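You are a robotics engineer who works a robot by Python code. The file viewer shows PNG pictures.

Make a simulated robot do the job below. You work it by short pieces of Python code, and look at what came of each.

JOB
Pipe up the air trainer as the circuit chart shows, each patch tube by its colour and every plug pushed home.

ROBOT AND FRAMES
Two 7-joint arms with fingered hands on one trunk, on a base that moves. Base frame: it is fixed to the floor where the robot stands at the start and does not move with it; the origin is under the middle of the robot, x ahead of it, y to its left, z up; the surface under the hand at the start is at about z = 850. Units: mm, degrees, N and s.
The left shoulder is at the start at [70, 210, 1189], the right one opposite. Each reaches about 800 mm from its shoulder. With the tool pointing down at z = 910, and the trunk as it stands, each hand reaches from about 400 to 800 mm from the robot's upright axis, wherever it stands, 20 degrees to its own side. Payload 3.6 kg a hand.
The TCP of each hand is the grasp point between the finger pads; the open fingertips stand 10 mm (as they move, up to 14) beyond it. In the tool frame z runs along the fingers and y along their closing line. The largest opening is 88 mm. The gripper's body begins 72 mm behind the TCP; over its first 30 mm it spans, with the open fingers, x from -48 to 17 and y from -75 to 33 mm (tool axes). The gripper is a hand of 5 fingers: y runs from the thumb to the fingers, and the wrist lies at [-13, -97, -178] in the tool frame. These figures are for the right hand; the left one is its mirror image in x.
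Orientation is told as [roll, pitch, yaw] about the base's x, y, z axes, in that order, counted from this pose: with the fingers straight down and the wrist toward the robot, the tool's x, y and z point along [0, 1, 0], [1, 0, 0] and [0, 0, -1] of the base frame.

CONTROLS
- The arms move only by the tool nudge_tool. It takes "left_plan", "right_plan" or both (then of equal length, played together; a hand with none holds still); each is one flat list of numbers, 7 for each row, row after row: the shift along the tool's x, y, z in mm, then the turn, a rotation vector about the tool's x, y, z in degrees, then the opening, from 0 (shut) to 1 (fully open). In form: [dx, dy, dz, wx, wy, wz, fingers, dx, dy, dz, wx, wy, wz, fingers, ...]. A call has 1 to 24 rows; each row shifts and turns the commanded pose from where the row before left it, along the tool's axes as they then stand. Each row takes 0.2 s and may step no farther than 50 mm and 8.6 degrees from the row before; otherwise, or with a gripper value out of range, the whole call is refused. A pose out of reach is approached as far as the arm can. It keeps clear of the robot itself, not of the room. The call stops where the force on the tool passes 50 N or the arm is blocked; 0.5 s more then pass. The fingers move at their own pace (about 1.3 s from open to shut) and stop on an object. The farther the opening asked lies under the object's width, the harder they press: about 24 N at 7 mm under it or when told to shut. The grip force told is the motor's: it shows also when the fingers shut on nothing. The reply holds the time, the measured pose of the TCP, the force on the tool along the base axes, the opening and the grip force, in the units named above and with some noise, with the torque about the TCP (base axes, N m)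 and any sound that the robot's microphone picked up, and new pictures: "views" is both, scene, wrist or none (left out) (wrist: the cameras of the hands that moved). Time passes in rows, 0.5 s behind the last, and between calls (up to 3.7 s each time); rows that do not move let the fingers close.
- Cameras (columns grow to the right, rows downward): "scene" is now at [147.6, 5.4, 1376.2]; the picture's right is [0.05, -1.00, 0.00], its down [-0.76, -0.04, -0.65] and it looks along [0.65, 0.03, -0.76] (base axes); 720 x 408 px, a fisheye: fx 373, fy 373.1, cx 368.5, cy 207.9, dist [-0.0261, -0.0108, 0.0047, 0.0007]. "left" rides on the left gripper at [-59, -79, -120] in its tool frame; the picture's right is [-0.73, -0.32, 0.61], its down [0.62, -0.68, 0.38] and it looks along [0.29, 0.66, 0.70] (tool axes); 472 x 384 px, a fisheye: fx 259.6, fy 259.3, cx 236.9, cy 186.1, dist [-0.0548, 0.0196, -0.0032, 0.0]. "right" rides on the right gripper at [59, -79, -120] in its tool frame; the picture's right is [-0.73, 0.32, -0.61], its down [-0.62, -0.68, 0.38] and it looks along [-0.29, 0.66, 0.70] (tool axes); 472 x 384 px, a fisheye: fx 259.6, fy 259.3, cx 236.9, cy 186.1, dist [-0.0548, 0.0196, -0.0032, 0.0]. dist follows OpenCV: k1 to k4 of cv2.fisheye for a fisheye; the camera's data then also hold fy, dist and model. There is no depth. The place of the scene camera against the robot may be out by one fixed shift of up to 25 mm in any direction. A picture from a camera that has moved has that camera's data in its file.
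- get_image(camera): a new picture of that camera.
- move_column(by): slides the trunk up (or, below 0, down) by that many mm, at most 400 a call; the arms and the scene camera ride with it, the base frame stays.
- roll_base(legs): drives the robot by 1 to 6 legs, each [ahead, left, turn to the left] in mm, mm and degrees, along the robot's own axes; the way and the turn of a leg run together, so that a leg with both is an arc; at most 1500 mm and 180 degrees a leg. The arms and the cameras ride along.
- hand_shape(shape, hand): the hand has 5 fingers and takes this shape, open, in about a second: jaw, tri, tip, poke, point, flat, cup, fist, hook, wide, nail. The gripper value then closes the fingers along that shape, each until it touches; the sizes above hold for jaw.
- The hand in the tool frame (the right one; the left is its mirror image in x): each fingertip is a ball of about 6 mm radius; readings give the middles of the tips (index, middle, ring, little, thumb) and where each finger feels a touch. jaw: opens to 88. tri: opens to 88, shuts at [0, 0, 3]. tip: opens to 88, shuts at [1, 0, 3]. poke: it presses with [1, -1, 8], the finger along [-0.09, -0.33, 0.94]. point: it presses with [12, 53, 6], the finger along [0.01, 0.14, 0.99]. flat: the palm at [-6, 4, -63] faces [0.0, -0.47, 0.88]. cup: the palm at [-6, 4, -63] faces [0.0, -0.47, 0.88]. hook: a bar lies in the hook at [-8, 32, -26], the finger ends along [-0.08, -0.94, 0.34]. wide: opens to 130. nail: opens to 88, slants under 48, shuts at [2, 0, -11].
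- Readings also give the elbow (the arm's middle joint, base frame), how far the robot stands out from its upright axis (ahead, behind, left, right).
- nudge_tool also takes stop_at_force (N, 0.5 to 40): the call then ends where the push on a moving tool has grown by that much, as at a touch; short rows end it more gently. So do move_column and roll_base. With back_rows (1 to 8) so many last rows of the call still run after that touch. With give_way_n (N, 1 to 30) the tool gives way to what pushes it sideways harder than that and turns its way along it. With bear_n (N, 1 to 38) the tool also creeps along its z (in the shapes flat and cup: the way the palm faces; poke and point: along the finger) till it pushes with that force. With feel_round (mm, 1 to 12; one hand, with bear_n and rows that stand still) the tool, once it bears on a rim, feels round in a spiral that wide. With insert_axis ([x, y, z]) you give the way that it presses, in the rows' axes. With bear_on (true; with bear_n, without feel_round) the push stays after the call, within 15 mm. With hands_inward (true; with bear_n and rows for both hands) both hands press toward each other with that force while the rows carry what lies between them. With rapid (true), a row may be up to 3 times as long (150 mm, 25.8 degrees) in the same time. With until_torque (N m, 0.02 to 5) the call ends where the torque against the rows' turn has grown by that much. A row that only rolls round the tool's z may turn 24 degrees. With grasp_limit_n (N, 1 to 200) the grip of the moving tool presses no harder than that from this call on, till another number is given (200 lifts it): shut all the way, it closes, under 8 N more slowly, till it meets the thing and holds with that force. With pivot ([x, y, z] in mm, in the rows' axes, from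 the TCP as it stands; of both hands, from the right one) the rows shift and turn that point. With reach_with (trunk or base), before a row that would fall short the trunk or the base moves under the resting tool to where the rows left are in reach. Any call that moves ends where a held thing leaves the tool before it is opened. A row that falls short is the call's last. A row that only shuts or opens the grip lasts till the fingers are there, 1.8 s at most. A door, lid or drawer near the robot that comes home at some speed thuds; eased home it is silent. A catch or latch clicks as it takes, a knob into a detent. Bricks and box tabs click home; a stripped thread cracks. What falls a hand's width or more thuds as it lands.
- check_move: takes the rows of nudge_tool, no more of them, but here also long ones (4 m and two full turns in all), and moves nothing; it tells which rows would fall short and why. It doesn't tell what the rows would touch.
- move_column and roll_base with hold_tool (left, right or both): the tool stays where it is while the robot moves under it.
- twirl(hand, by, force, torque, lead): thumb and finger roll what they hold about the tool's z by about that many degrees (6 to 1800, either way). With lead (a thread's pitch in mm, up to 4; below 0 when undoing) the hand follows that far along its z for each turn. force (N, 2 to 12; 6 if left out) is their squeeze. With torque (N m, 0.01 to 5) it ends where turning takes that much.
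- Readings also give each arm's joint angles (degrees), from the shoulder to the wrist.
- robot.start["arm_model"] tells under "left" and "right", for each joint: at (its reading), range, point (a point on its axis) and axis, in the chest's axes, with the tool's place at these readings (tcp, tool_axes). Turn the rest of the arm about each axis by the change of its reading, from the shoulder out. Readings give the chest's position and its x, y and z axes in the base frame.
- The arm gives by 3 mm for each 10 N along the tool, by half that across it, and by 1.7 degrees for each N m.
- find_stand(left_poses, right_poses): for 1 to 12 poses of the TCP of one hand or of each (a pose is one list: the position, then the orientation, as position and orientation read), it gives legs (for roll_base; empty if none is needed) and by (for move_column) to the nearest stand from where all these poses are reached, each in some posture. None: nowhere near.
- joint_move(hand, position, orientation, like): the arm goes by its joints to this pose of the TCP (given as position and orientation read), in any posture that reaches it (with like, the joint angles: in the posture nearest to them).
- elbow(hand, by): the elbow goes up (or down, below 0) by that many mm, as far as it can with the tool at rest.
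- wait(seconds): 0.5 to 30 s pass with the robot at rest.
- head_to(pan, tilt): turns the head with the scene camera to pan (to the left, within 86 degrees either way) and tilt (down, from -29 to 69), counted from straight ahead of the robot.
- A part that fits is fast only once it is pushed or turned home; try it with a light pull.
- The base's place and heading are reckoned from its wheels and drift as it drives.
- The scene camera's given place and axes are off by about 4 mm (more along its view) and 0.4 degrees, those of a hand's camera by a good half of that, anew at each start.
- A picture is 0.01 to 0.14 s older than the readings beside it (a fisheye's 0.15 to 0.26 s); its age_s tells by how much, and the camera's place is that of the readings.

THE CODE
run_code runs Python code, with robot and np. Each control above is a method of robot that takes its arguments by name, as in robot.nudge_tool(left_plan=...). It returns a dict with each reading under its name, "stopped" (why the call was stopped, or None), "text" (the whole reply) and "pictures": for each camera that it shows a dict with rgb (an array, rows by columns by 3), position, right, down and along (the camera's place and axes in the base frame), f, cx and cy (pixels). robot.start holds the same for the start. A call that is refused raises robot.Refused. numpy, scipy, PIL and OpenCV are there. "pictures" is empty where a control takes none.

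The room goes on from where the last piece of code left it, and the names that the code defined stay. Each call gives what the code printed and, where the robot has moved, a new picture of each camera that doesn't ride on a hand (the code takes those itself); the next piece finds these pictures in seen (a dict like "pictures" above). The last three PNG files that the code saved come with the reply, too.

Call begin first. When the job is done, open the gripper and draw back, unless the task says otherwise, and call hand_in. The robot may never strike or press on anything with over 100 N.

Request:
begin()

```text
The code runs in /workdir/runs/start0.
time: 0.0
left_position: [465.9, 333.1, 1133.7]
left_orientation: [0.1, 0.0, 0.0]
left_contact_force: [0.5, 0.1, -0.4]
left_ft_torque: [0.0, 0.01, -0.03]
left_grip_width: 87.5
left_finger_force: 0.1
left_shape: jaw
left_fingertips: [[-4.4, 49.1, 1.9], [9.2, 49.9, 2.5], [23.4, 50.5, 0.3], [36.2, 47.6, -16.6], [0.7, -50.3, 1.1]]
left_joint angles: [-8.0, 111.0, 20.6, 120.3, 90.1, -60.0, 42.1]
left_elbow: [115.1, 494.1, 1302.3]
right_position: [527.4, -90.8, 1067.8]
right_orientation: [0.1, 0.0, 0.0]
right_contact_force: [0.0, -0.6, 1.0]
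right_ft_torque: [0.04, 0.0, -0.01]
right_grip_width: 87.6
right_finger_force: 0.3
right_shape: jaw
right_fingertips: [[4.3, 49.0, 2.6], [-9.0, 49.8, 3.8], [-22.2, 51.2, 0.7], [-35.7, 48.4, -15.6], [-0.6, -49.8, 0.9]]
right_joint angles: [117.9, 35.4, -112.2, 113.2, -108.8, 68.3, -97.1]
right_elbow: [313.0, -366.9, 1303.0]
trunk travel left (down, up): [-725.0, 215.0]
robot x, y, heading: [-0.1, -1.4, -0.0]
stands out: [592.0, 267.0, 570.0, 435.0]
chest position: [2.9, 1.8, 1187.9]
chest axes: [[1.0, 0.0, -0.0024], [0.0, 1.0, -0.0008], [0.0024, 0.0008, 1.0]]
head pan, tilt: [2.6, 49.6]
at 0 s; pictures: scene
```

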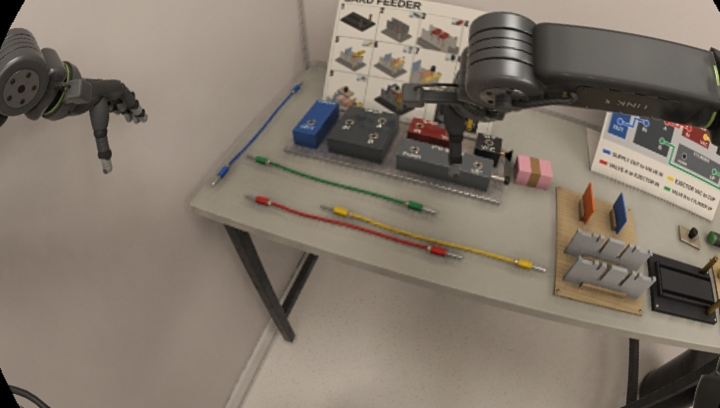

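```python
import numpy as np, cv2, json
from PIL import Image
print(robot.start.keys())
print(robot.start['arm_model'])
def save(p,name,scale=1,crop=None):
    im=Image.fromarray(p['rgb'] if isinstance(p,dict) else p)
    if crop: im=im.crop(crop)
    if scale!=1: im=im.resize((int(im.width*scale),int(im.height*scale)),Image.LANCZOS)
    im.save(name)
r=robot.get_image(camera='right')
print(r.keys()); print(r['text'])
pr=r['pictures']['right']
print({k:v for k,v in pr.items() if k!='rgb'})
save(pr,'r.png',2)
pl=robot.get_image(camera='left')['pictures']['left']; save(pl,'l.png',2)
ps=robot.get_image(camera='scene')['pictures']['scene']; save(ps,'s.png',2)
print({k:v for k,v in ps.items() if k!='rgb'})
```

```text
dict_keys(['stopped', 'text', 'time', 'left_position', 'left_orientation', 'left_contact_force', 'left_ft_torque', 'left_grip_width', 'left_finger_force', 'left_shape', 'left_fingertips', 'left_joint angles', 'left_elbow', 'right_position', 'right_orientation', 'right_contact_force', 'right_ft_torque', 'right_grip_width', 'right_finger_force', 'right_shape', 'right_fingertips', 'right_joint angles', 'right_elbow', 'trunk travel left (down, up)', 'robot x, y, heading', 'stands out', 'chest position', 'chest axes', 'head pan, tilt', 'pictures', 'arm_model'])
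{'left': {'at': [-7.96, 111.04, 20.56, 120.33, 90.06, -60.01, 42.11], 'range': [[-66.0, 170.0], [-23.0, 147.0], [-147.0, 147.0], [2.0, 144.0], [-164.0, 164.0], [-81.0, 81.0], [-172.0, 172.0]], 'point': [[67.1, 141.4, 0.4], [67.1, 209.3, 0.5], [71.6, 295.2, 33.3], [110.4, 491.9, 115.6], [201.8, 459.4, 126.5], [363.1, 344.5, 124.6], [396.4, 344.6, 80.8]], 'axis': [[0.0, -1.0, -0.0008], [0.9907, 0.0001, -0.1361], [-0.0488, -0.9331, -0.3564], [0.229, 0.3368, -0.9133], [-0.8145, 0.5801, 0.0097], [-0.5333, -0.742, -0.4062], [-0.605, -0.0011, 0.7962]], 'slides': [False, False, False, False, False, False, False], 'tcp': [460.7, 332.1, -52.9], 'tool_axes': [[-0.0007, 1.0, 0.0008], [1.0, 0.0007, 0.004], [0.004, 0.0008, -1.0]]}, 'right': {'at': [117.95, 35.42, -112.2, 113.18, -108.79, 68.26, -97.12], 'range': [[-66.0, 170.0], [-23.0, 147.0], [-147.0, 147.0], [2.0, 144.0], [-164.0, 164.0], [-81.0, 81.0], [-172.0, 172.0]], 'point': [[67.1, -143.3, 0.2], [67.1, -211.3, 0.1], [133.3, -264.6, 35.4], [306.6, -367.2, 115.3], [362.8, -288.2, 103.8], [425.3, -105.6, 59.3], [458.6, -105.6, 15.5]], 'axis': [[0.0, -1.0, -0.0008], [0.4708, 0.0007, -0.8823], [0.719, -0.5799, 0.3832], [-0.2426, 0.3072, 0.9202], [0.3158, 0.9219, -0.2245], [-0.7902, 0.1246, -0.6], [0.6048, 0.0007, -0.7964]], 'slides': [False, False, False, False, False, False, False], 'tcp': [522.9, -92.8, -118.1], 'tool_axes': [[0.0, 1.0, 0.0009], [1.0, 0.0, 0.0037], [0.0037, 0.0009, -1.0]]}}
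dict_keys(['stopped', 'text', 'taken', 'pictures'])
taken
{'position': array([ 447.9,  -33.4, 1188.7]), 'right': array([ 0.3227, -0.7248,  0.6087]), 'down': array([-0.6813, -0.6243, -0.3823]), 'along': array([ 0.657 , -0.2914, -0.6953]), 'f': 259.6, 'cx': 236.9, 'cy': 186.1, 'fy': 259.3, 'dist': array([-0.0548,  0.0196, -0.0032,  0.    ]), 'model': 'fisheye', 'age_s': 0.211}
{'position': array([ 147.6,    5.4, 1376.2]), 'right': array([ 4.54e-02, -9.99e-01,  7.00e-04]), 'down': array([-0.7622, -0.0351, -0.6464]), 'along': array([ 0.6457,  0.0288, -0.763 ]), 'f': 373.0, 'cx': 368.5, 'cy': 207.9, 'fy': 373.1, 'dist': array([-0.0261, -0.0108,  0.0047,  0.0007]), 'model': 'fisheye', 'age_s': 0.167}
at 0 s; pictures: r.png, l.png, s.png
```

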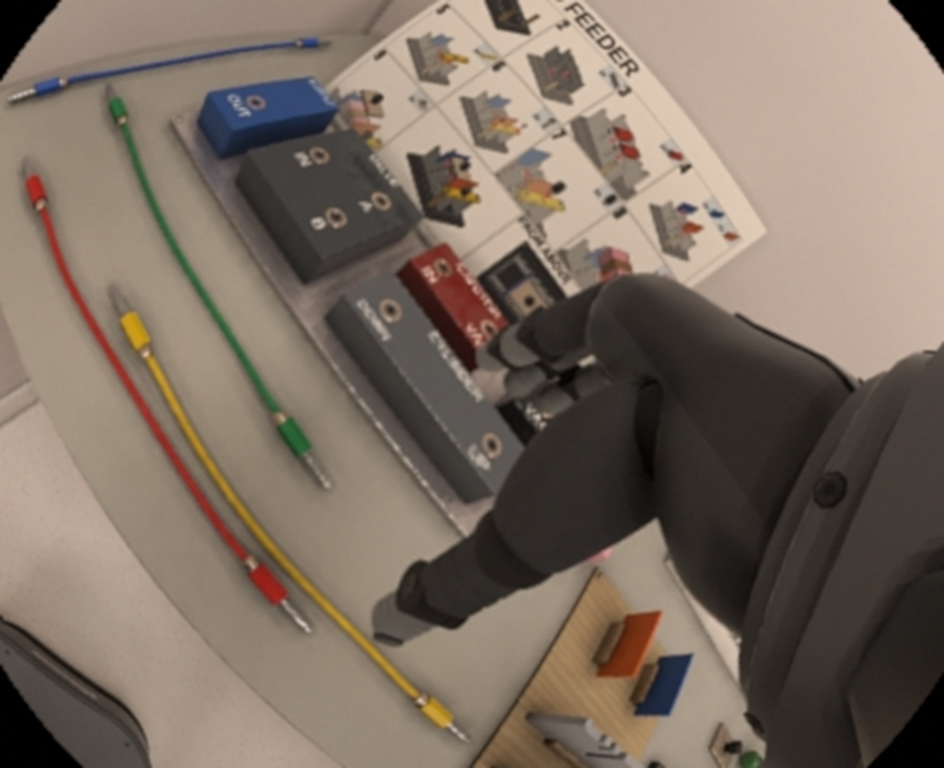

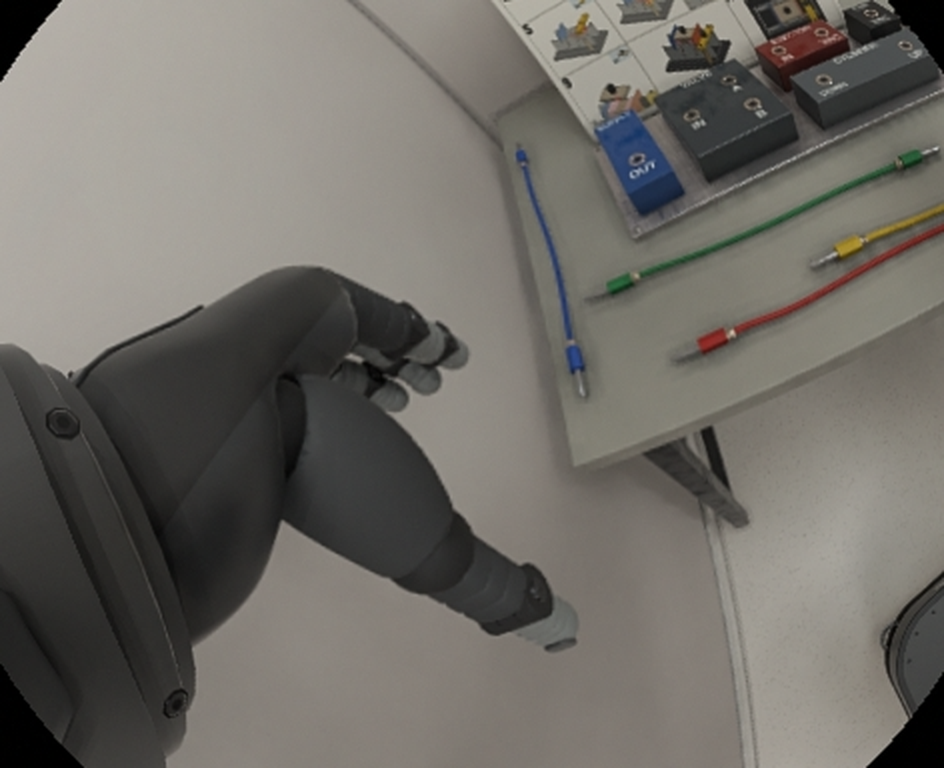

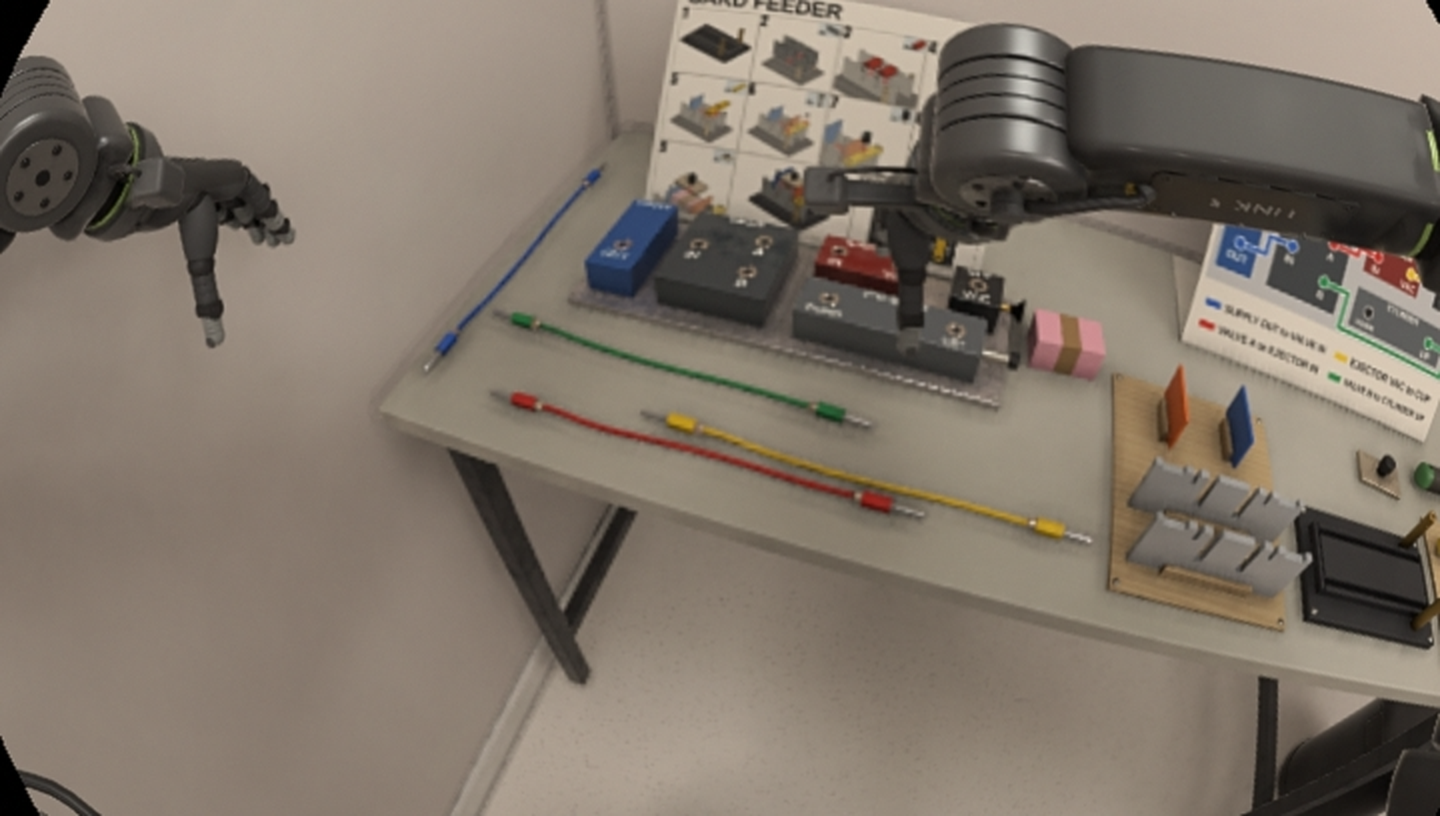

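```python
from scipy.spatial.transform import Rotation as Rot
R0=np.array([[0,1,0],[1,0,0],[0,0,-1.]]).T
def o2R(o): return Rot.from_euler('xyz',o,degrees=True).as_matrix()@R0
def R2o(R): return Rot.from_matrix(R@R0.T).as_euler('xyz',degrees=True)
def camR(p): 
    M=np.array([p['right'],p['down'],p['along']]).T
    u,s,vt=np.linalg.svd(M); return u@vt
def Kof(p): return np.array([[p['f'],0,p['cx']],[0,p['fy'],p['cy']],[0,0,1.]])
def ray(p,uv):
    x=(uv[0]-p['cx'])/p['f']; y=(uv[1]-p['cy'])/p['fy']
    rd=np.hypot(x,y); k=p['dist']; th=rd
    for i in range(20):
        f=th*(1+k[0]*th**2+k[1]*th**4+k[2]*th**6+k[3]*th**8)-rd
        df=1+3*k[0]*th**2+5*k[1]*th**4+7*k[2]*th**6+9*k[3]*th**8
        th-=f/df
    s=np.sin(th)/rd if rd>1e-9 else 1
    return camR(p)@np.array([x*s,y*s,np.cos(th)])
def proj(p,P):
    P=np.asarray(P,float); c=(P-p['position'])@camR(p)
    r=np.hypot(c[...,0],c[...,1]); th=np.arctan2(r,c[...,2]); k=p['dist']
    rd=th*(1+k[0]*th**2+k[1]*th**4+k[2]*th**6+k[3]*th**8)
    s=rd/np.maximum(r,1e-9)
    return np.stack([p['cx']+p['f']*c[...,0]*s,p['cy']+p['fy']*c[...,1]*s],-1)
def onz(p,uv,z):
    d=ray(p,uv); t=(z-p['position'][2])/d[2]; return p['position']+t*d
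def tri(obs):
    A=np.zeros((3,3)); b=np.zeros(3)
    for p,uv in obs:
        d=ray(p,uv); M=np.eye(3)-np.outer(d,d); A+=M; b+=M@p['position']
    X=np.linalg.solve(A,b)
    return X,[np.round(proj(p,X)-np.array(uv),1) for p,uv in obs]
np.set_printoptions(precision=1,suppress=True,linewidth=150)
ps0,pl0,pr0=ps,pl,pr
for nm,a,b,c in [('OUT',(311,122.5),(319,80),(127.5,51.5)),('VIN',(349,123),(346,58),(159.5,78)),('A',(382,121),(365,39),(190,101)),('B',(373,136.5),(376.5,52),(168,109)),('DOWN',(414.5,150),(412,39.5),(195,155.5))]:
    print(nm,tri([(ps,a),(pl,b),(pr,c)]),tri([(pl,b),(pr,c)]))
r=robot.head_to(pan=-35,tilt=45); save(r['pictures']['scene'],'s.png',2)
```

```text
OUT (array([800.7, 153.8, 893.6]), [array([ 3.2, -1.9]), array([-0.1,  1.7]), array([-2.3, -0.8])]) (array([804.5, 150.2, 893.2]), [array([0.2, 0.2]), array([ 0.2, -0.2])])
VIN (array([799.3,  69.7, 894.5]), [array([ 3.3, -1.9]), array([0.1, 1.4]), array([-2.8, -1. ])]) (array([804.8,  65.4, 892.6]), [array([0.1, 0.1]), array([ 0.1, -0.1])])
A (array([799.5,  -0.9, 901.3]), [array([ 3.1, -1.6]), array([0.6, 1.4]), array([-2.4, -1.8])]) (array([806.3,  -5.9, 898.1]), [array([0.4, 0.5]), array([ 0.6, -0.6])])
B (array([751.1,  15.9, 896.8]), [array([ 3.6, -1.8]), array([0.2, 1.3]), array([-3.3, -1.4])]) (array([757. ,  10.8, 893.9]), [array([0.1, 0.1]), array([ 0.1, -0.1])])
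DOWN (array([710.7, -66.1, 899. ]), [array([ 2.9, -2. ]), array([0.5, 1.1]), array([-3.2, -1.2])]) (array([716.4, -71.6, 895.9]), [array([0.1, 0.1]), array([ 0.2, -0.2])])
at 1 s; pictures: scene, s.png
```

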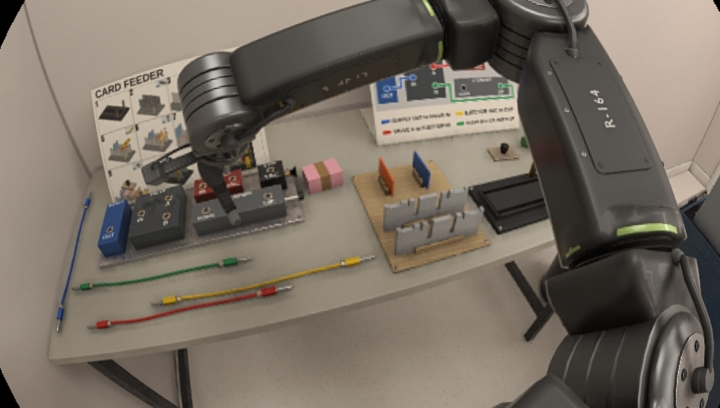

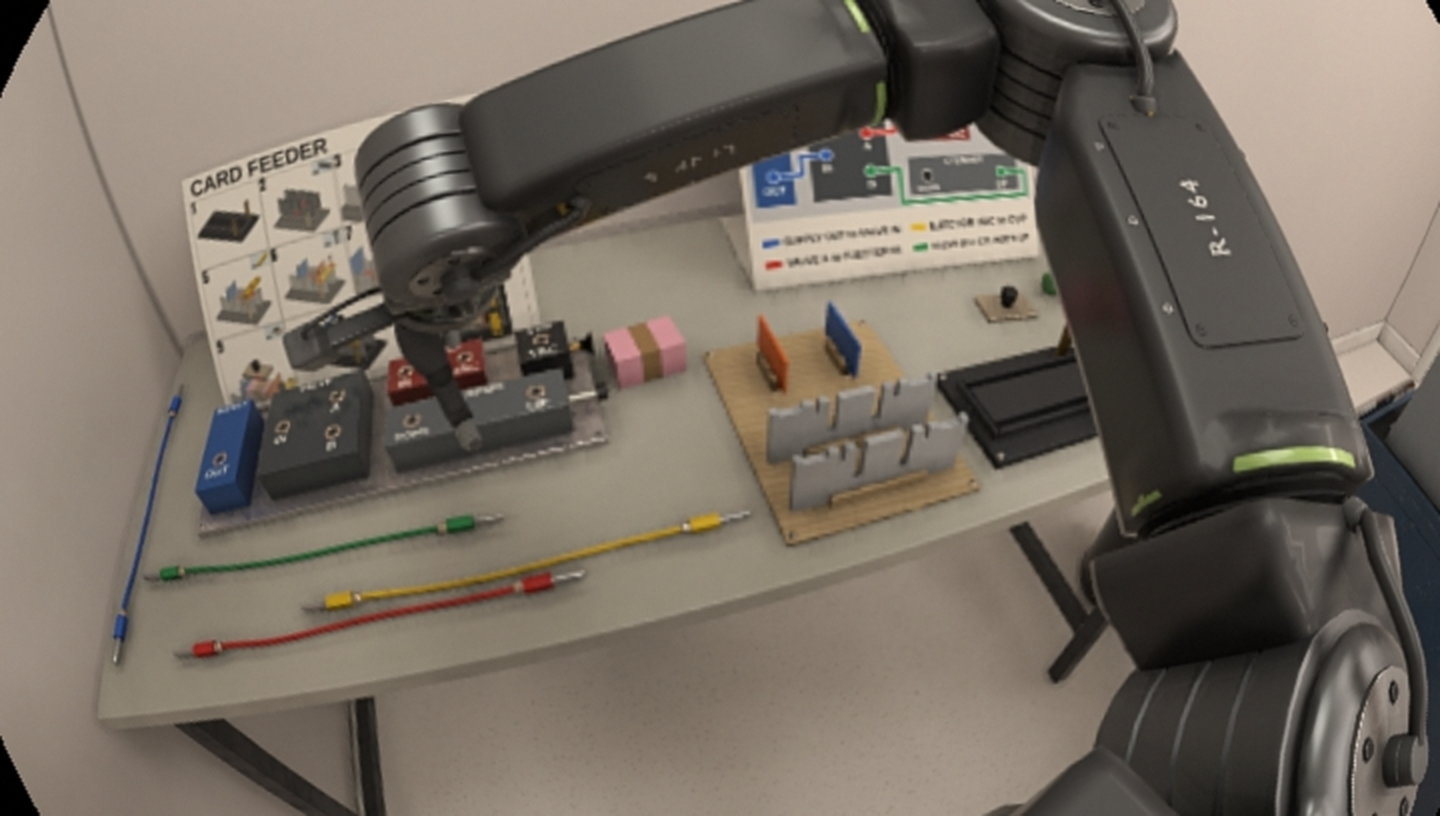

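```python
S={'r':robot.start}
GR={'left':1.0,'right':1.0}
def upd(r):
    if 'left_position' in r: S['r']=r
    return r
def pose(h): 
    r=S['r']; return np.array(r[h+'_position'],float),o2R(r[h+'_orientation'])
def rows_between(p0,Ra,p1,Rb,g,step=40,ang=8,n=None):
    rv=Rot.from_matrix(Ra.T@Rb).as_rotvec()
    if n is None: n=max(1,int(np.ceil(max(np.linalg.norm(p1-p0)/step,np.degrees(np.linalg.norm(rv))/ang))))
    rows=[]; R=Ra.copy(); dR=Rot.from_rotvec(rv/n).as_matrix()
    for i in range(n):
        d=R.T@((p1-p0)/n); rows.append(list(d)+list(np.degrees(rv/n))+[g]); R=R@dR
    return rows
def flat(rows): return [float(x) for r in rows for x in r]
def brief(r,hs=('left','right')):
    for h in hs:
        print(h,'p',r[h+'_position'],'o',r[h+'_orientation'],'F',r[h+'_contact_force'],'T',r[h+'_ft_torque'],'w',r[h+'_grip_width'],'gf',r[h+'_finger_force'])
    if r.get('stopped'): print('STOPPED',r['stopped'])
    for k in r:
        if 'sound' in k or 'touch' in k or 'heard' in k: print(k,r[k])
def run(h,rows,**kw):
    for i in range(0,len(rows),24):
        r=upd(robot.nudge_tool(**{h+'_plan':flat(rows[i:i+24])},**kw))
        GR[h]=rows[min(i+23,len(rows)-1)][6]
        if r['stopped']: break
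    return r
def goto(h,p=None,R=None,g=None,step=40,ang=8,quiet=False,**kw):
    p0,Ra=pose(h)
    p=p0 if p is None else np.array(p,float); R=Ra if R is None else R
    if np.shape(R)==(3,): R=o2R(R)
    g=GR[h] if g is None else g
    r=run(h,rows_between(p0,Ra,p,R,g,step,ang),**kw)
    if not quiet: brief(r,[h])
    return r
def chk(h,p,R):
    p0,Ra=pose(h)
    if np.shape(R)==(3,): R=o2R(R)
    r=robot.check_move(**{h+'_plan':flat(rows_between(p0,Ra,np.array(p,float),R,GR[h],n=12))}); print(r['text']); return r
def pic(c): return robot.get_image(camera=c)['pictures'][c]
upd(r)
r=upd(robot.elbow(hand='right',by=-150)); print(r['text'])
p=pic('scene'); save(p,'s.png',2); save(p,'c.png',5,(350,0,560,160))
```

```text
time: 2.5
left_position: [466.3, 332.8, 1133.8]
left_orientation: [0.0, 0.1, 0.0]
left_contact_force: [0.2, 0.4, 0.4]
left_ft_torque: [0.02, -0.01, 0.0]
left_grip_width: 87.5
left_finger_force: 0.0
left_shape: jaw
left_fingertips: [[-4.4, 49.1, 1.9], [9.2, 49.9, 2.5], [23.4, 50.5, 0.3], [36.2, 47.6, -16.6], [0.7, -50.3, 1.1]]
left_joint angles: [-8.1, 111.1, 20.6, 120.3, 90.1, -59.9, 42.1]
left_elbow: [114.0, 495.8, 1305.6]
right_position: [527.4, -90.8, 1067.6]
right_orientation: [0.0, 0.0, 0.0]
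right_contact_force: [-0.4, -0.1, 0.5]
right_ft_torque: [-0.03, 0.01, 0.0]
right_grip_width: 87.6
right_finger_force: 0.0
right_shape: jaw
right_fingertips: [[4.3, 49.0, 2.6], [-9.0, 49.8, 3.8], [-22.2, 51.2, 0.7], [-35.7, 48.4, -15.6], [-0.6, -49.8, 0.9]]
right_joint angles: [102.0, 38.3, -93.4, 113.1, -115.8, 80.8, -102.4]
right_elbow: [324.8, -379.0, 1240.5]
right hand out of reach, approached as far as the arm can: row 1
trunk travel left (down, up): [-725.0, 215.0]
robot x, y, heading: [-0.1, -1.4, -0.0]
stands out: [592.0, 267.0, 570.0, 438.0]
chest position: [2.0, 2.1, 1189.2]
chest axes: [[1.0, 0.0, -0.0024], [0.0, 1.0, -0.0008], [0.0024, 0.0008, 1.0]]
head pan, tilt: [-35.0, 45.1]
at 2 s; pictures: scene, s.png, c.png
```

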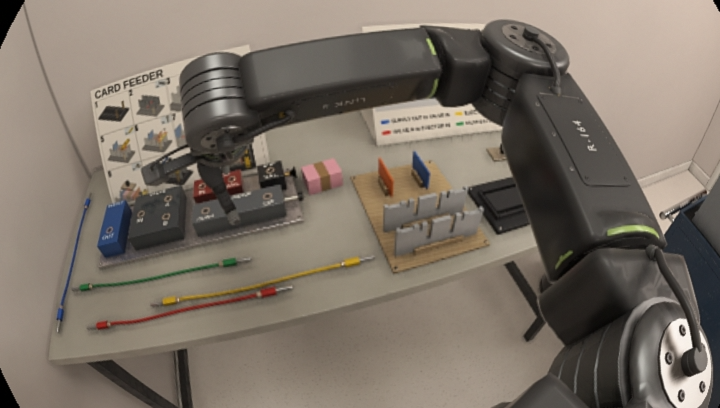

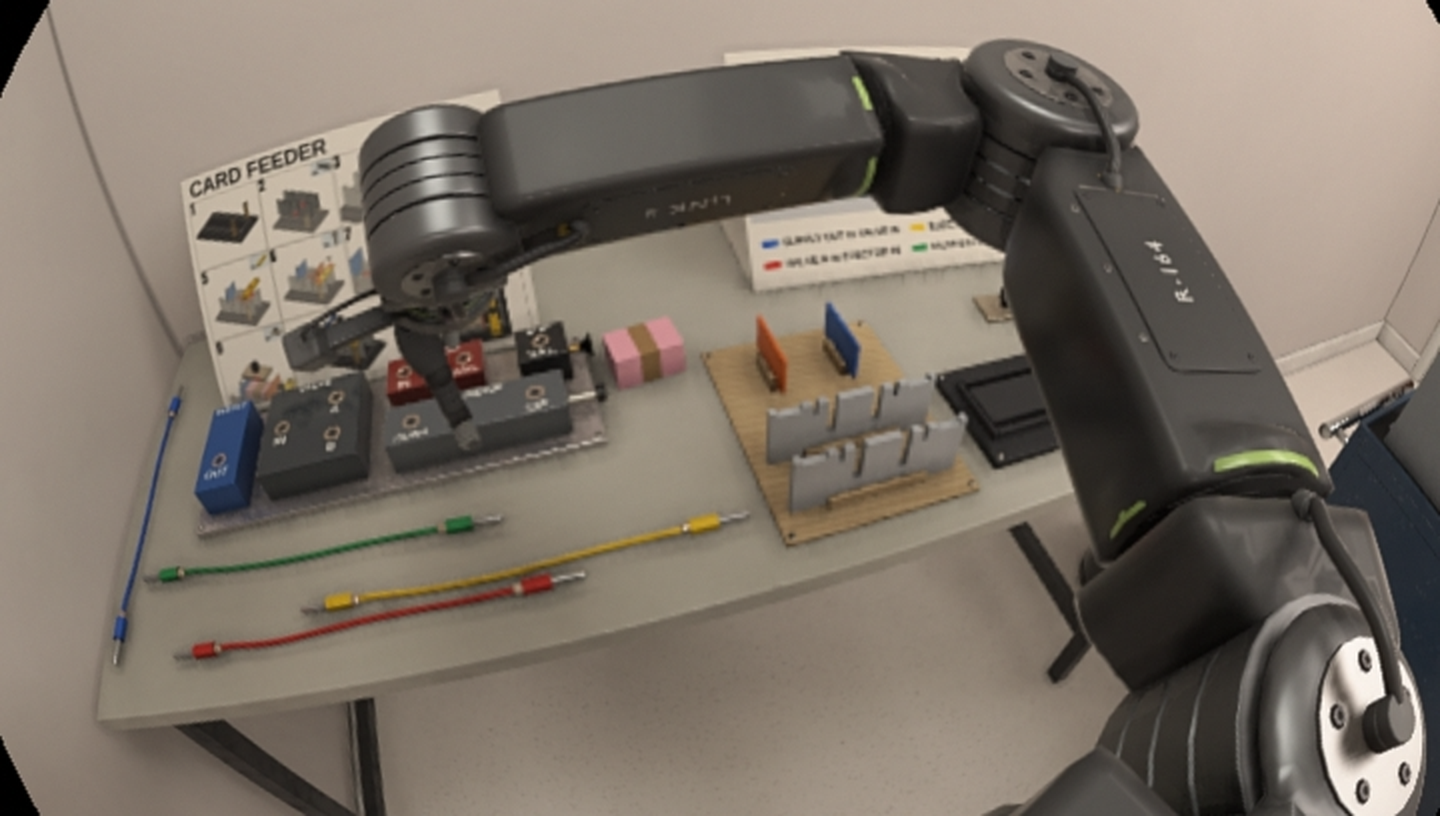

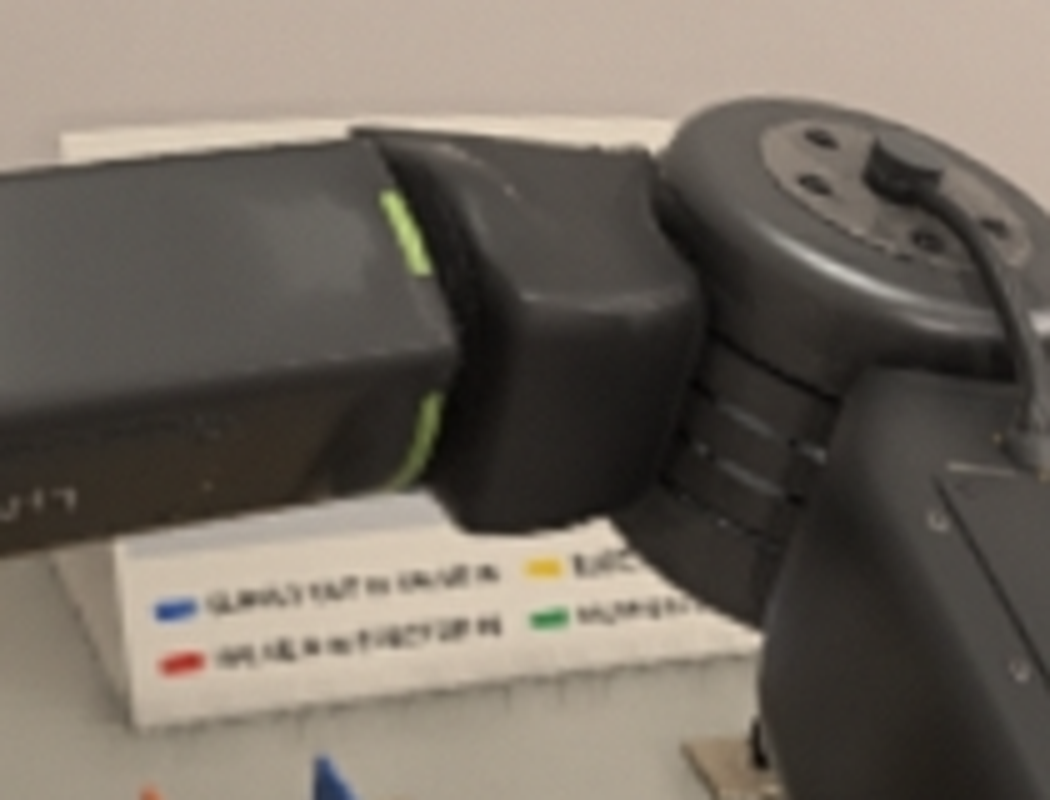

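```python
for nm,uv in [('chartBL',(377,144)),('chartBR',(518,129)),('tableFL',(50,358)),('tableBL',(92,172)),('tableF2',(530,245)),('tableB2',(300,114))]:
    print(nm,onz(p,uv,850))
for nm,uv in [('tableFL',(190,204)),('tableBL',(310,62)),('tableF',(715,347)),('tableB',(580,130))]:
    print(nm,onz(ps0,uv,850))
for nm,uv in [('wallfloor',(232,402)),('wallfloor',(262,345)),('wallfloor',(305,258))]:
    print(nm,onz(ps0,uv,0))
chk('right',[520,-430,1080],[0,0,0])
chk('right',[520,-450,1080],[0,-25,0])
```

```text
chartBL [ 740.3 -506.5  850. ]
chartBR [ 586.2 -890.5  850. ]
tableFL [586.9 378.3 850. ]
tableBL [1153.6  216.8  850. ]
tableF2 [ 303.5 -564.   850. ]
tableB2 [ 987.5 -417.5  850. ]
tableFL [586.6 389.3 850. ]
tableBL [1169.6  230.8  850. ]
tableF [ 254.7 -696.3  850. ]
tableB [ 894.2 -532.2  850. ]
wallfloor [335.1 525.8   0. ]
wallfloor [588.5 443.    0. ]
wallfloor [1010.3  323.8    0. ]
every row is in reach
right fingertips at the last pose, as now bent (base frame): [[569.0, -427.0, 1079.0], [570.0, -441.0, 1078.0], [570.0, -455.0, 1081.0], [568.0, -468.0, 1097.0], [470.0, -432.0, 1080.0]]
every row is in reach
right fingertips at the last pose, as now bent (base frame): [[565.0, -446.0, 1100.0], [566.0, -460.0, 1100.0], [565.0, -474.0, 1103.0], [556.0, -487.0, 1116.0], [474.0, -451.0, 1059.0]]
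at 2 s; pictures: scene
```

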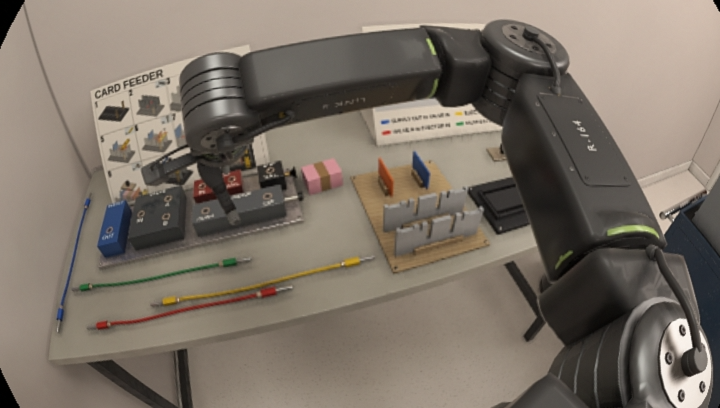

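```python
r=goto('right',[500,-520,1090],[0,-15,-10])
print(r['right_elbow'],r['right_joint angles'])
pr=pic('right'); save(pr,'r.png',2)
p=pic('scene'); save(p,'s.png',2)
```

```text
right p [498.6, -520.1, 1091.9] o [-0.1, -15.0, -10.1] F [0.2, -0.5, 0.0] T [0.0, -0.02, 0.02] w 87.6 gf 0.1
[69.4, -516.7, 1184.1] [107.9, 95.5, -97.2, 103.3, -107.4, 51.6, -157.2]
at 6 s; pictures: scene, r.png, s.png
```

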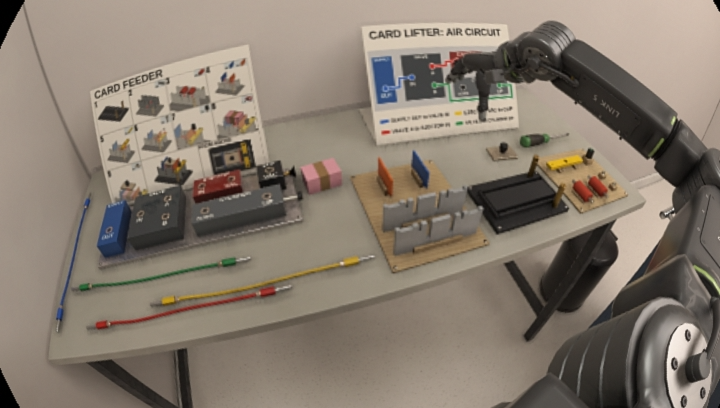

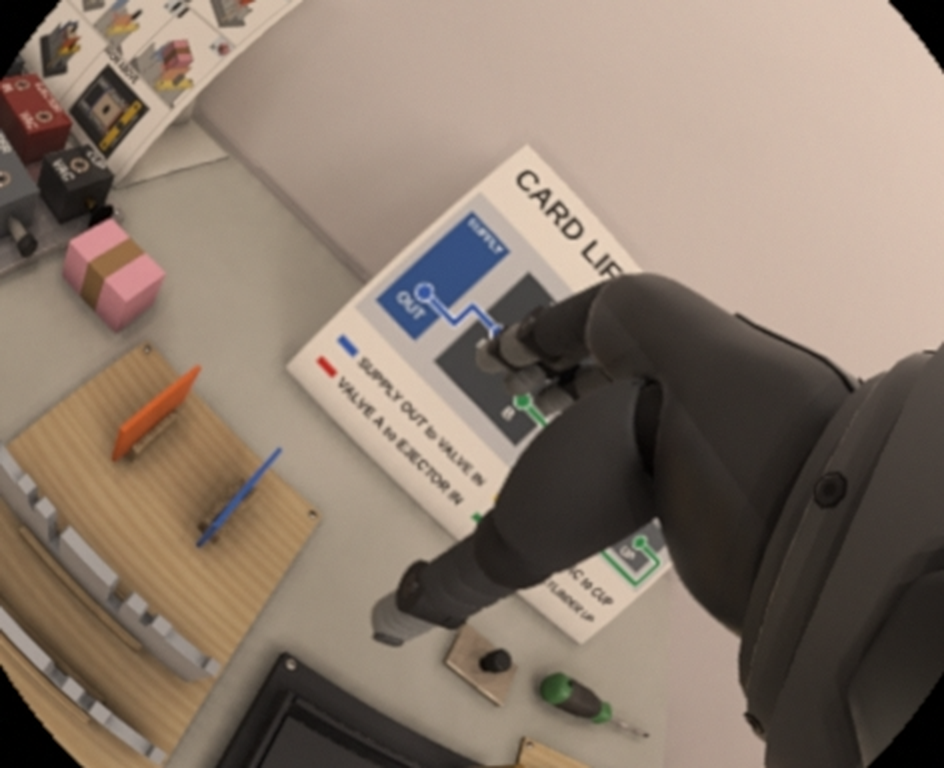

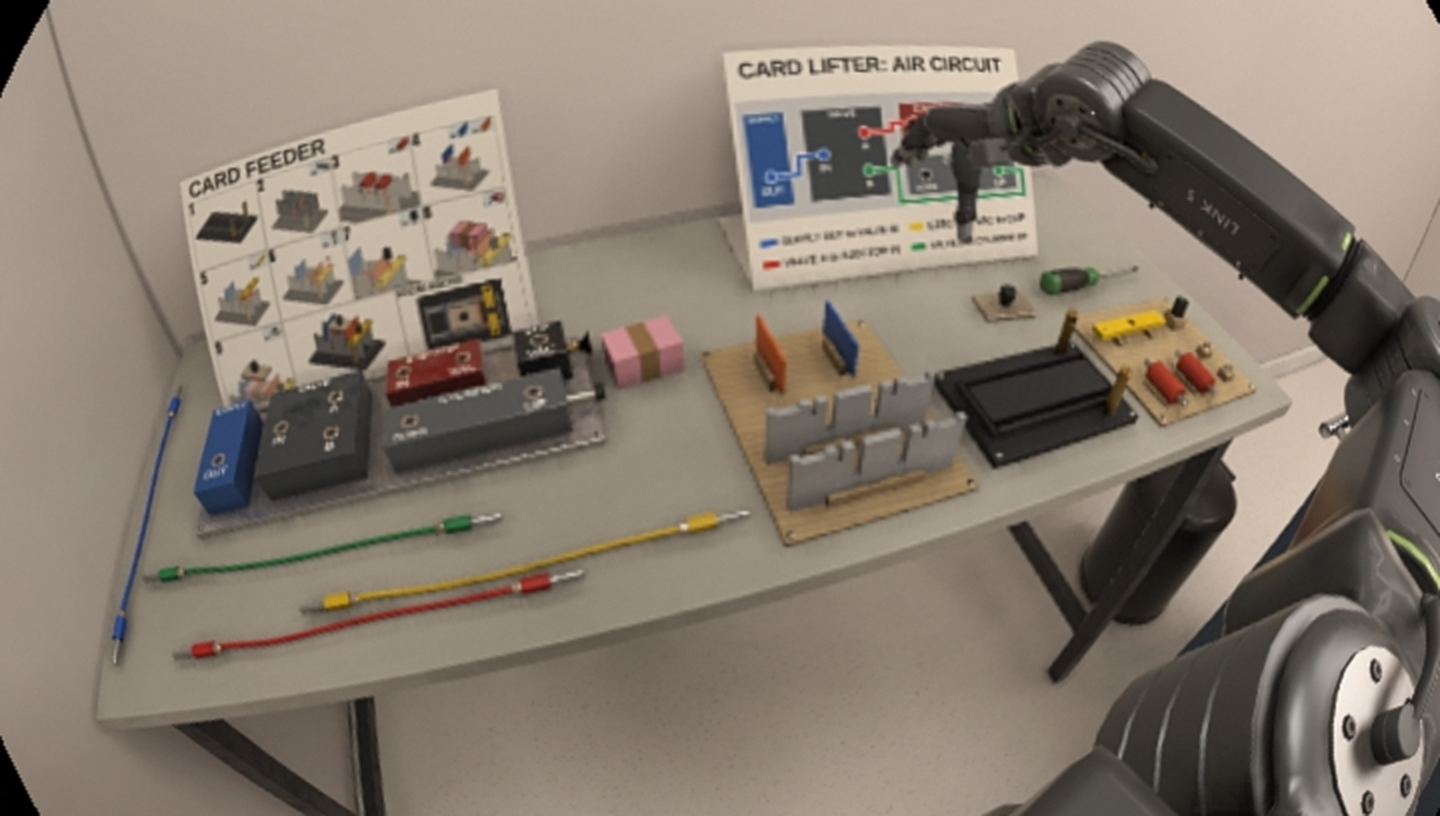

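```python
r=goto('right',[440,-620,1080],[0,-10,-45])
print(r['right_elbow'],r['right_joint angles'])
pr=pic('right'); save(pr,'r.png',2.5)
p=pic('scene'); save(p,'c.png',5,(350,0,560,160))
```

```text
right p [441.4, -622.8, 1080.0] o [0.1, -10.0, -45.0] F [0.6, -0.6, 0.1] T [-0.01, 0.0, 0.02] w 87.6 gf 0.1
[57.8, -517.7, 1183.1] [104.4, 98.4, -93.5, 99.6, -124.8, 68.4, -130.3]
at 8 s; pictures: scene, r.png, c.png
```

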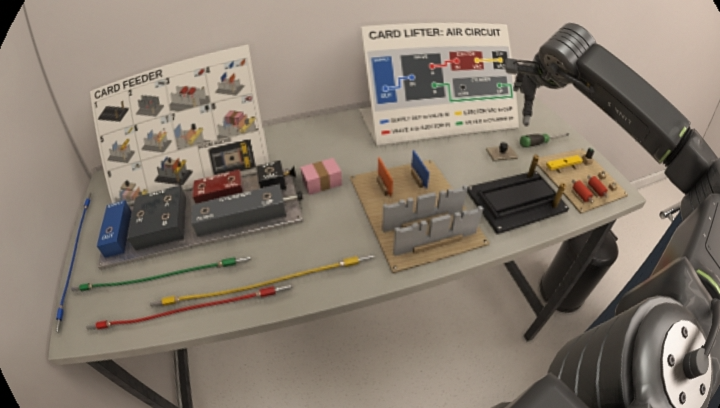

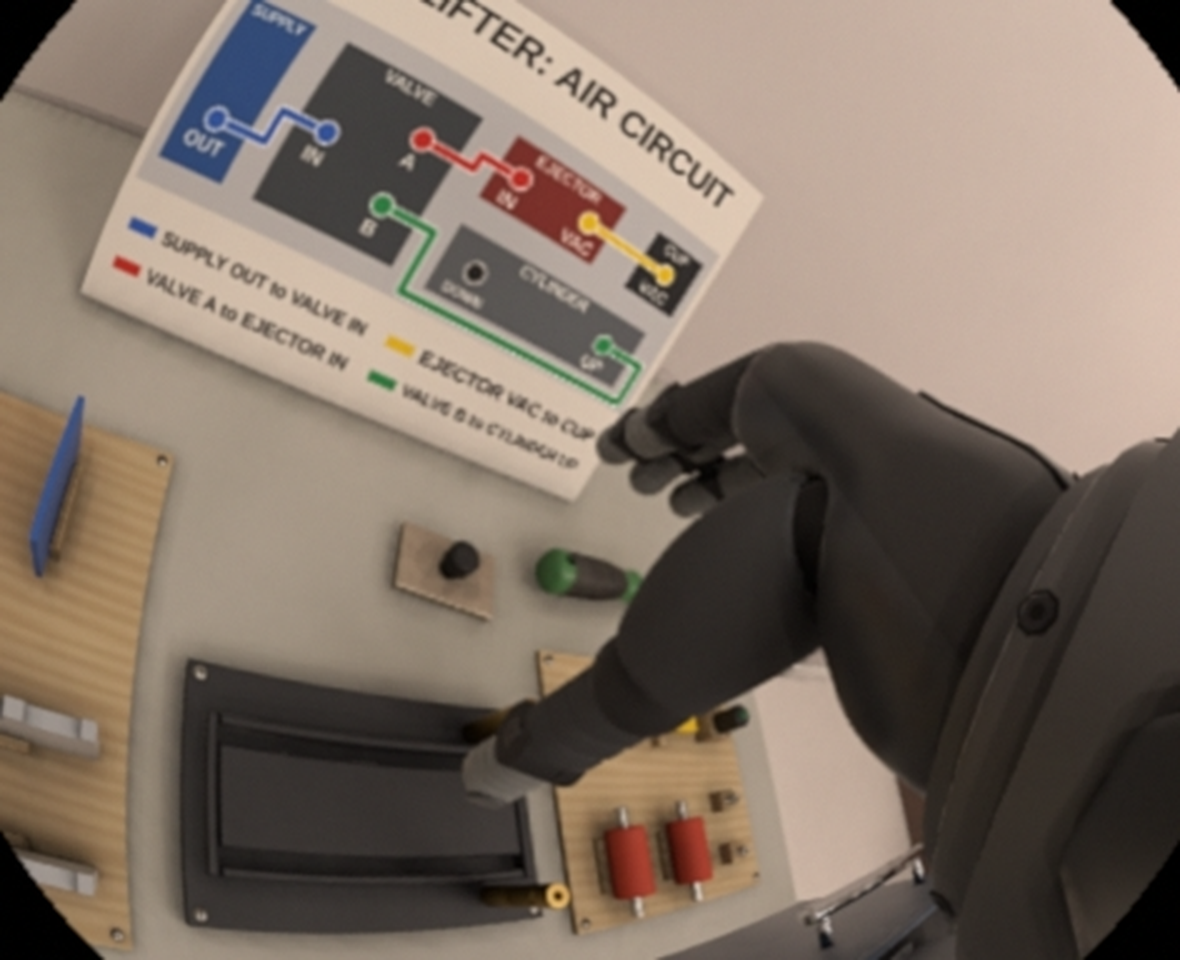

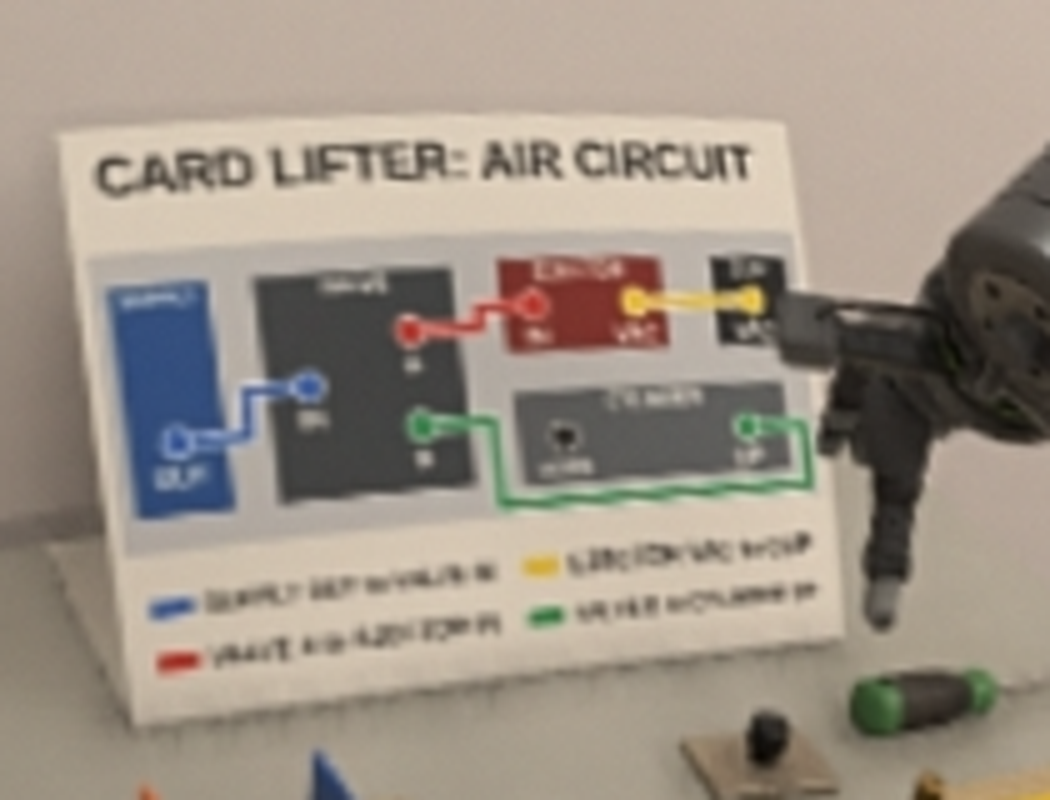

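```python
r=goto('right',[520,-200,1050],[0,0,-16.5])
r=upd(robot.head_to(pan=-15,tilt=42))
ims=[]
for sh in ['tri','tip','nail']:
    r=upd(robot.hand_shape(shape=sh,hand='right')); print(sh,'open',r['right_fingertips'],r['right_grip_width'])
    for g in [0.4,0.12]:
        r=run('right',[[0,0,0,0,0,0,g]]); print(sh,g,r['right_fingertips'],r['right_grip_width'])
    a=pic('right'); b=pic('scene')
    ims.append(np.hstack([a['rgb'],cv2.resize(b['rgb'][40:232,300:536],(472,384),interpolation=cv2.INTER_CUBIC)]))
    GR['right']=1
save(np.vstack(ims),'shapes.png',1.3)
print(r['text'])
```

```text
right p [517.7, -197.2, 1050.6] o [0.0, -0.2, -16.6] F [-0.4, 0.2, 0.0] T [-0.05, -0.01, 0.0] w 87.4 gf 0.0
tri open [[7.4, 49.2, 1.9], [-7.0, 50.2, 3.6], [-21.0, -6.9, -42.3], [-31.2, -8.1, -46.4], [-0.6, -49.8, 0.9]] 86.4
tri 0.4 [[6.8, 23.8, 3.7], [-6.9, 23.9, 2.6], [-21.6, -5.6, -45.8], [-30.4, -7.2, -52.7], [0.4, -24.6, 1.7]] 35.4
tri 0.12 [[7.4, 10.6, 2.5], [-6.6, 10.9, 3.0], [-20.2, -5.6, -47.2], [-31.2, -7.7, -51.7], [0.3, -11.1, 2.2]] 11.6
tip open [[0.8, 48.5, 1.6], [-7.1, -1.7, -38.1], [-21.8, -5.7, -45.7], [-31.2, -7.7, -51.7], [-0.6, -48.7, 1.4]] 83.1
tip 0.4 [[-0.1, 23.3, 2.7], [-7.4, -3.6, -40.0], [-21.8, -5.7, -45.7], [-31.2, -7.7, -51.7], [-0.4, -24.4, 1.6]] 34.7
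tip 0.12 [[-0.7, 11.6, 4.2], [-7.2, -3.1, -39.2], [-21.8, -5.7, -45.7], [-29.8, -7.1, -52.1], [-0.1, -12.0, 3.7]] 9.8
nail open [[0.6, 50.0, 1.4], [-7.2, -3.1, -39.2], [-21.8, -5.7, -45.7], [-29.8, -7.1, -52.1], [0.3, -49.1, 1.4]] 75.6
nail 0.4 [[0.7, 22.7, -11.0], [-7.2, -3.1, -39.3], [-21.8, -5.7, -45.7], [-31.6, -6.8, -51.2], [1.3, -23.4, -11.5]] 35.3
nail 0.12 [[3.3, 10.9, -11.7], [-7.2, -3.1, -39.3], [-21.8, -5.7, -45.7], [-30.2, -6.7, -50.8], [1.8, -11.6, -11.9]] 11.0
time: 24.8
left_position: [465.8, 333.1, 1133.3]
left_orientation: [0.0, 0.1, 0.0]
left_contact_force: [-0.5, 0.3, -0.4]
left_mean force: [-0.32, -0.02, 0.09]
left_ft_torque: [0.0, -0.01, -0.03]
left_grip_width: 87.5
left_finger_force: 0.0
left_shape: jaw
left_fingertips: [[-4.4, 49.1, 1.9], [9.2, 49.9, 2.5], [23.4, 50.5, 0.3], [36.2, 47.6, -16.6], [0.7, -50.3, 1.1]]
left_joint angles: [-7.9, 111.3, 20.8, 120.0, 90.6, -60.1, 41.8]
left_elbow: [112.8, 488.1, 1302.6]
right_position: [519.3, -197.4, 1049.3]
right_orientation: [0.1, -0.2, -16.6]
right_contact_force: [-0.7, -1.3, 0.3]
right_mean force: [-0.03, -0.14, -0.05]
right_ft_torque: [0.02, 0.02, 0.0]
right_grip_width: 11.0
right_finger_force: 0.1
right_shape: nail
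right_fingertips: [[3.3, 10.9, -11.7], [-7.2, -3.1, -39.3], [-21.8, -5.7, -45.7], [-30.2, -6.7, -50.8], [1.8, -11.6, -11.9]]
right_joint angles: [120.8, 49.0, -118.8, 119.3, -113.2, 73.3, -89.6]
right_elbow: [267.8, -423.0, 1290.0]
right joints allow a turn about the tool's z of: [70.0, -50.0]
trunk travel left (down, up): [-725.0, 215.0]
robot x, y, heading: [-0.1, -1.4, -0.0]
stands out: [566.0, 267.0, 569.0, 497.0]
chest position: [3.1, 0.3, 1187.2]
chest axes: [[1.0, 0.0, -0.0023], [0.0, 1.0, -0.0005], [0.0023, 0.0005, 1.0]]
head pan, tilt: [-15.1, 42.1]
at 25 s; pictures: scene, shapes.png
```

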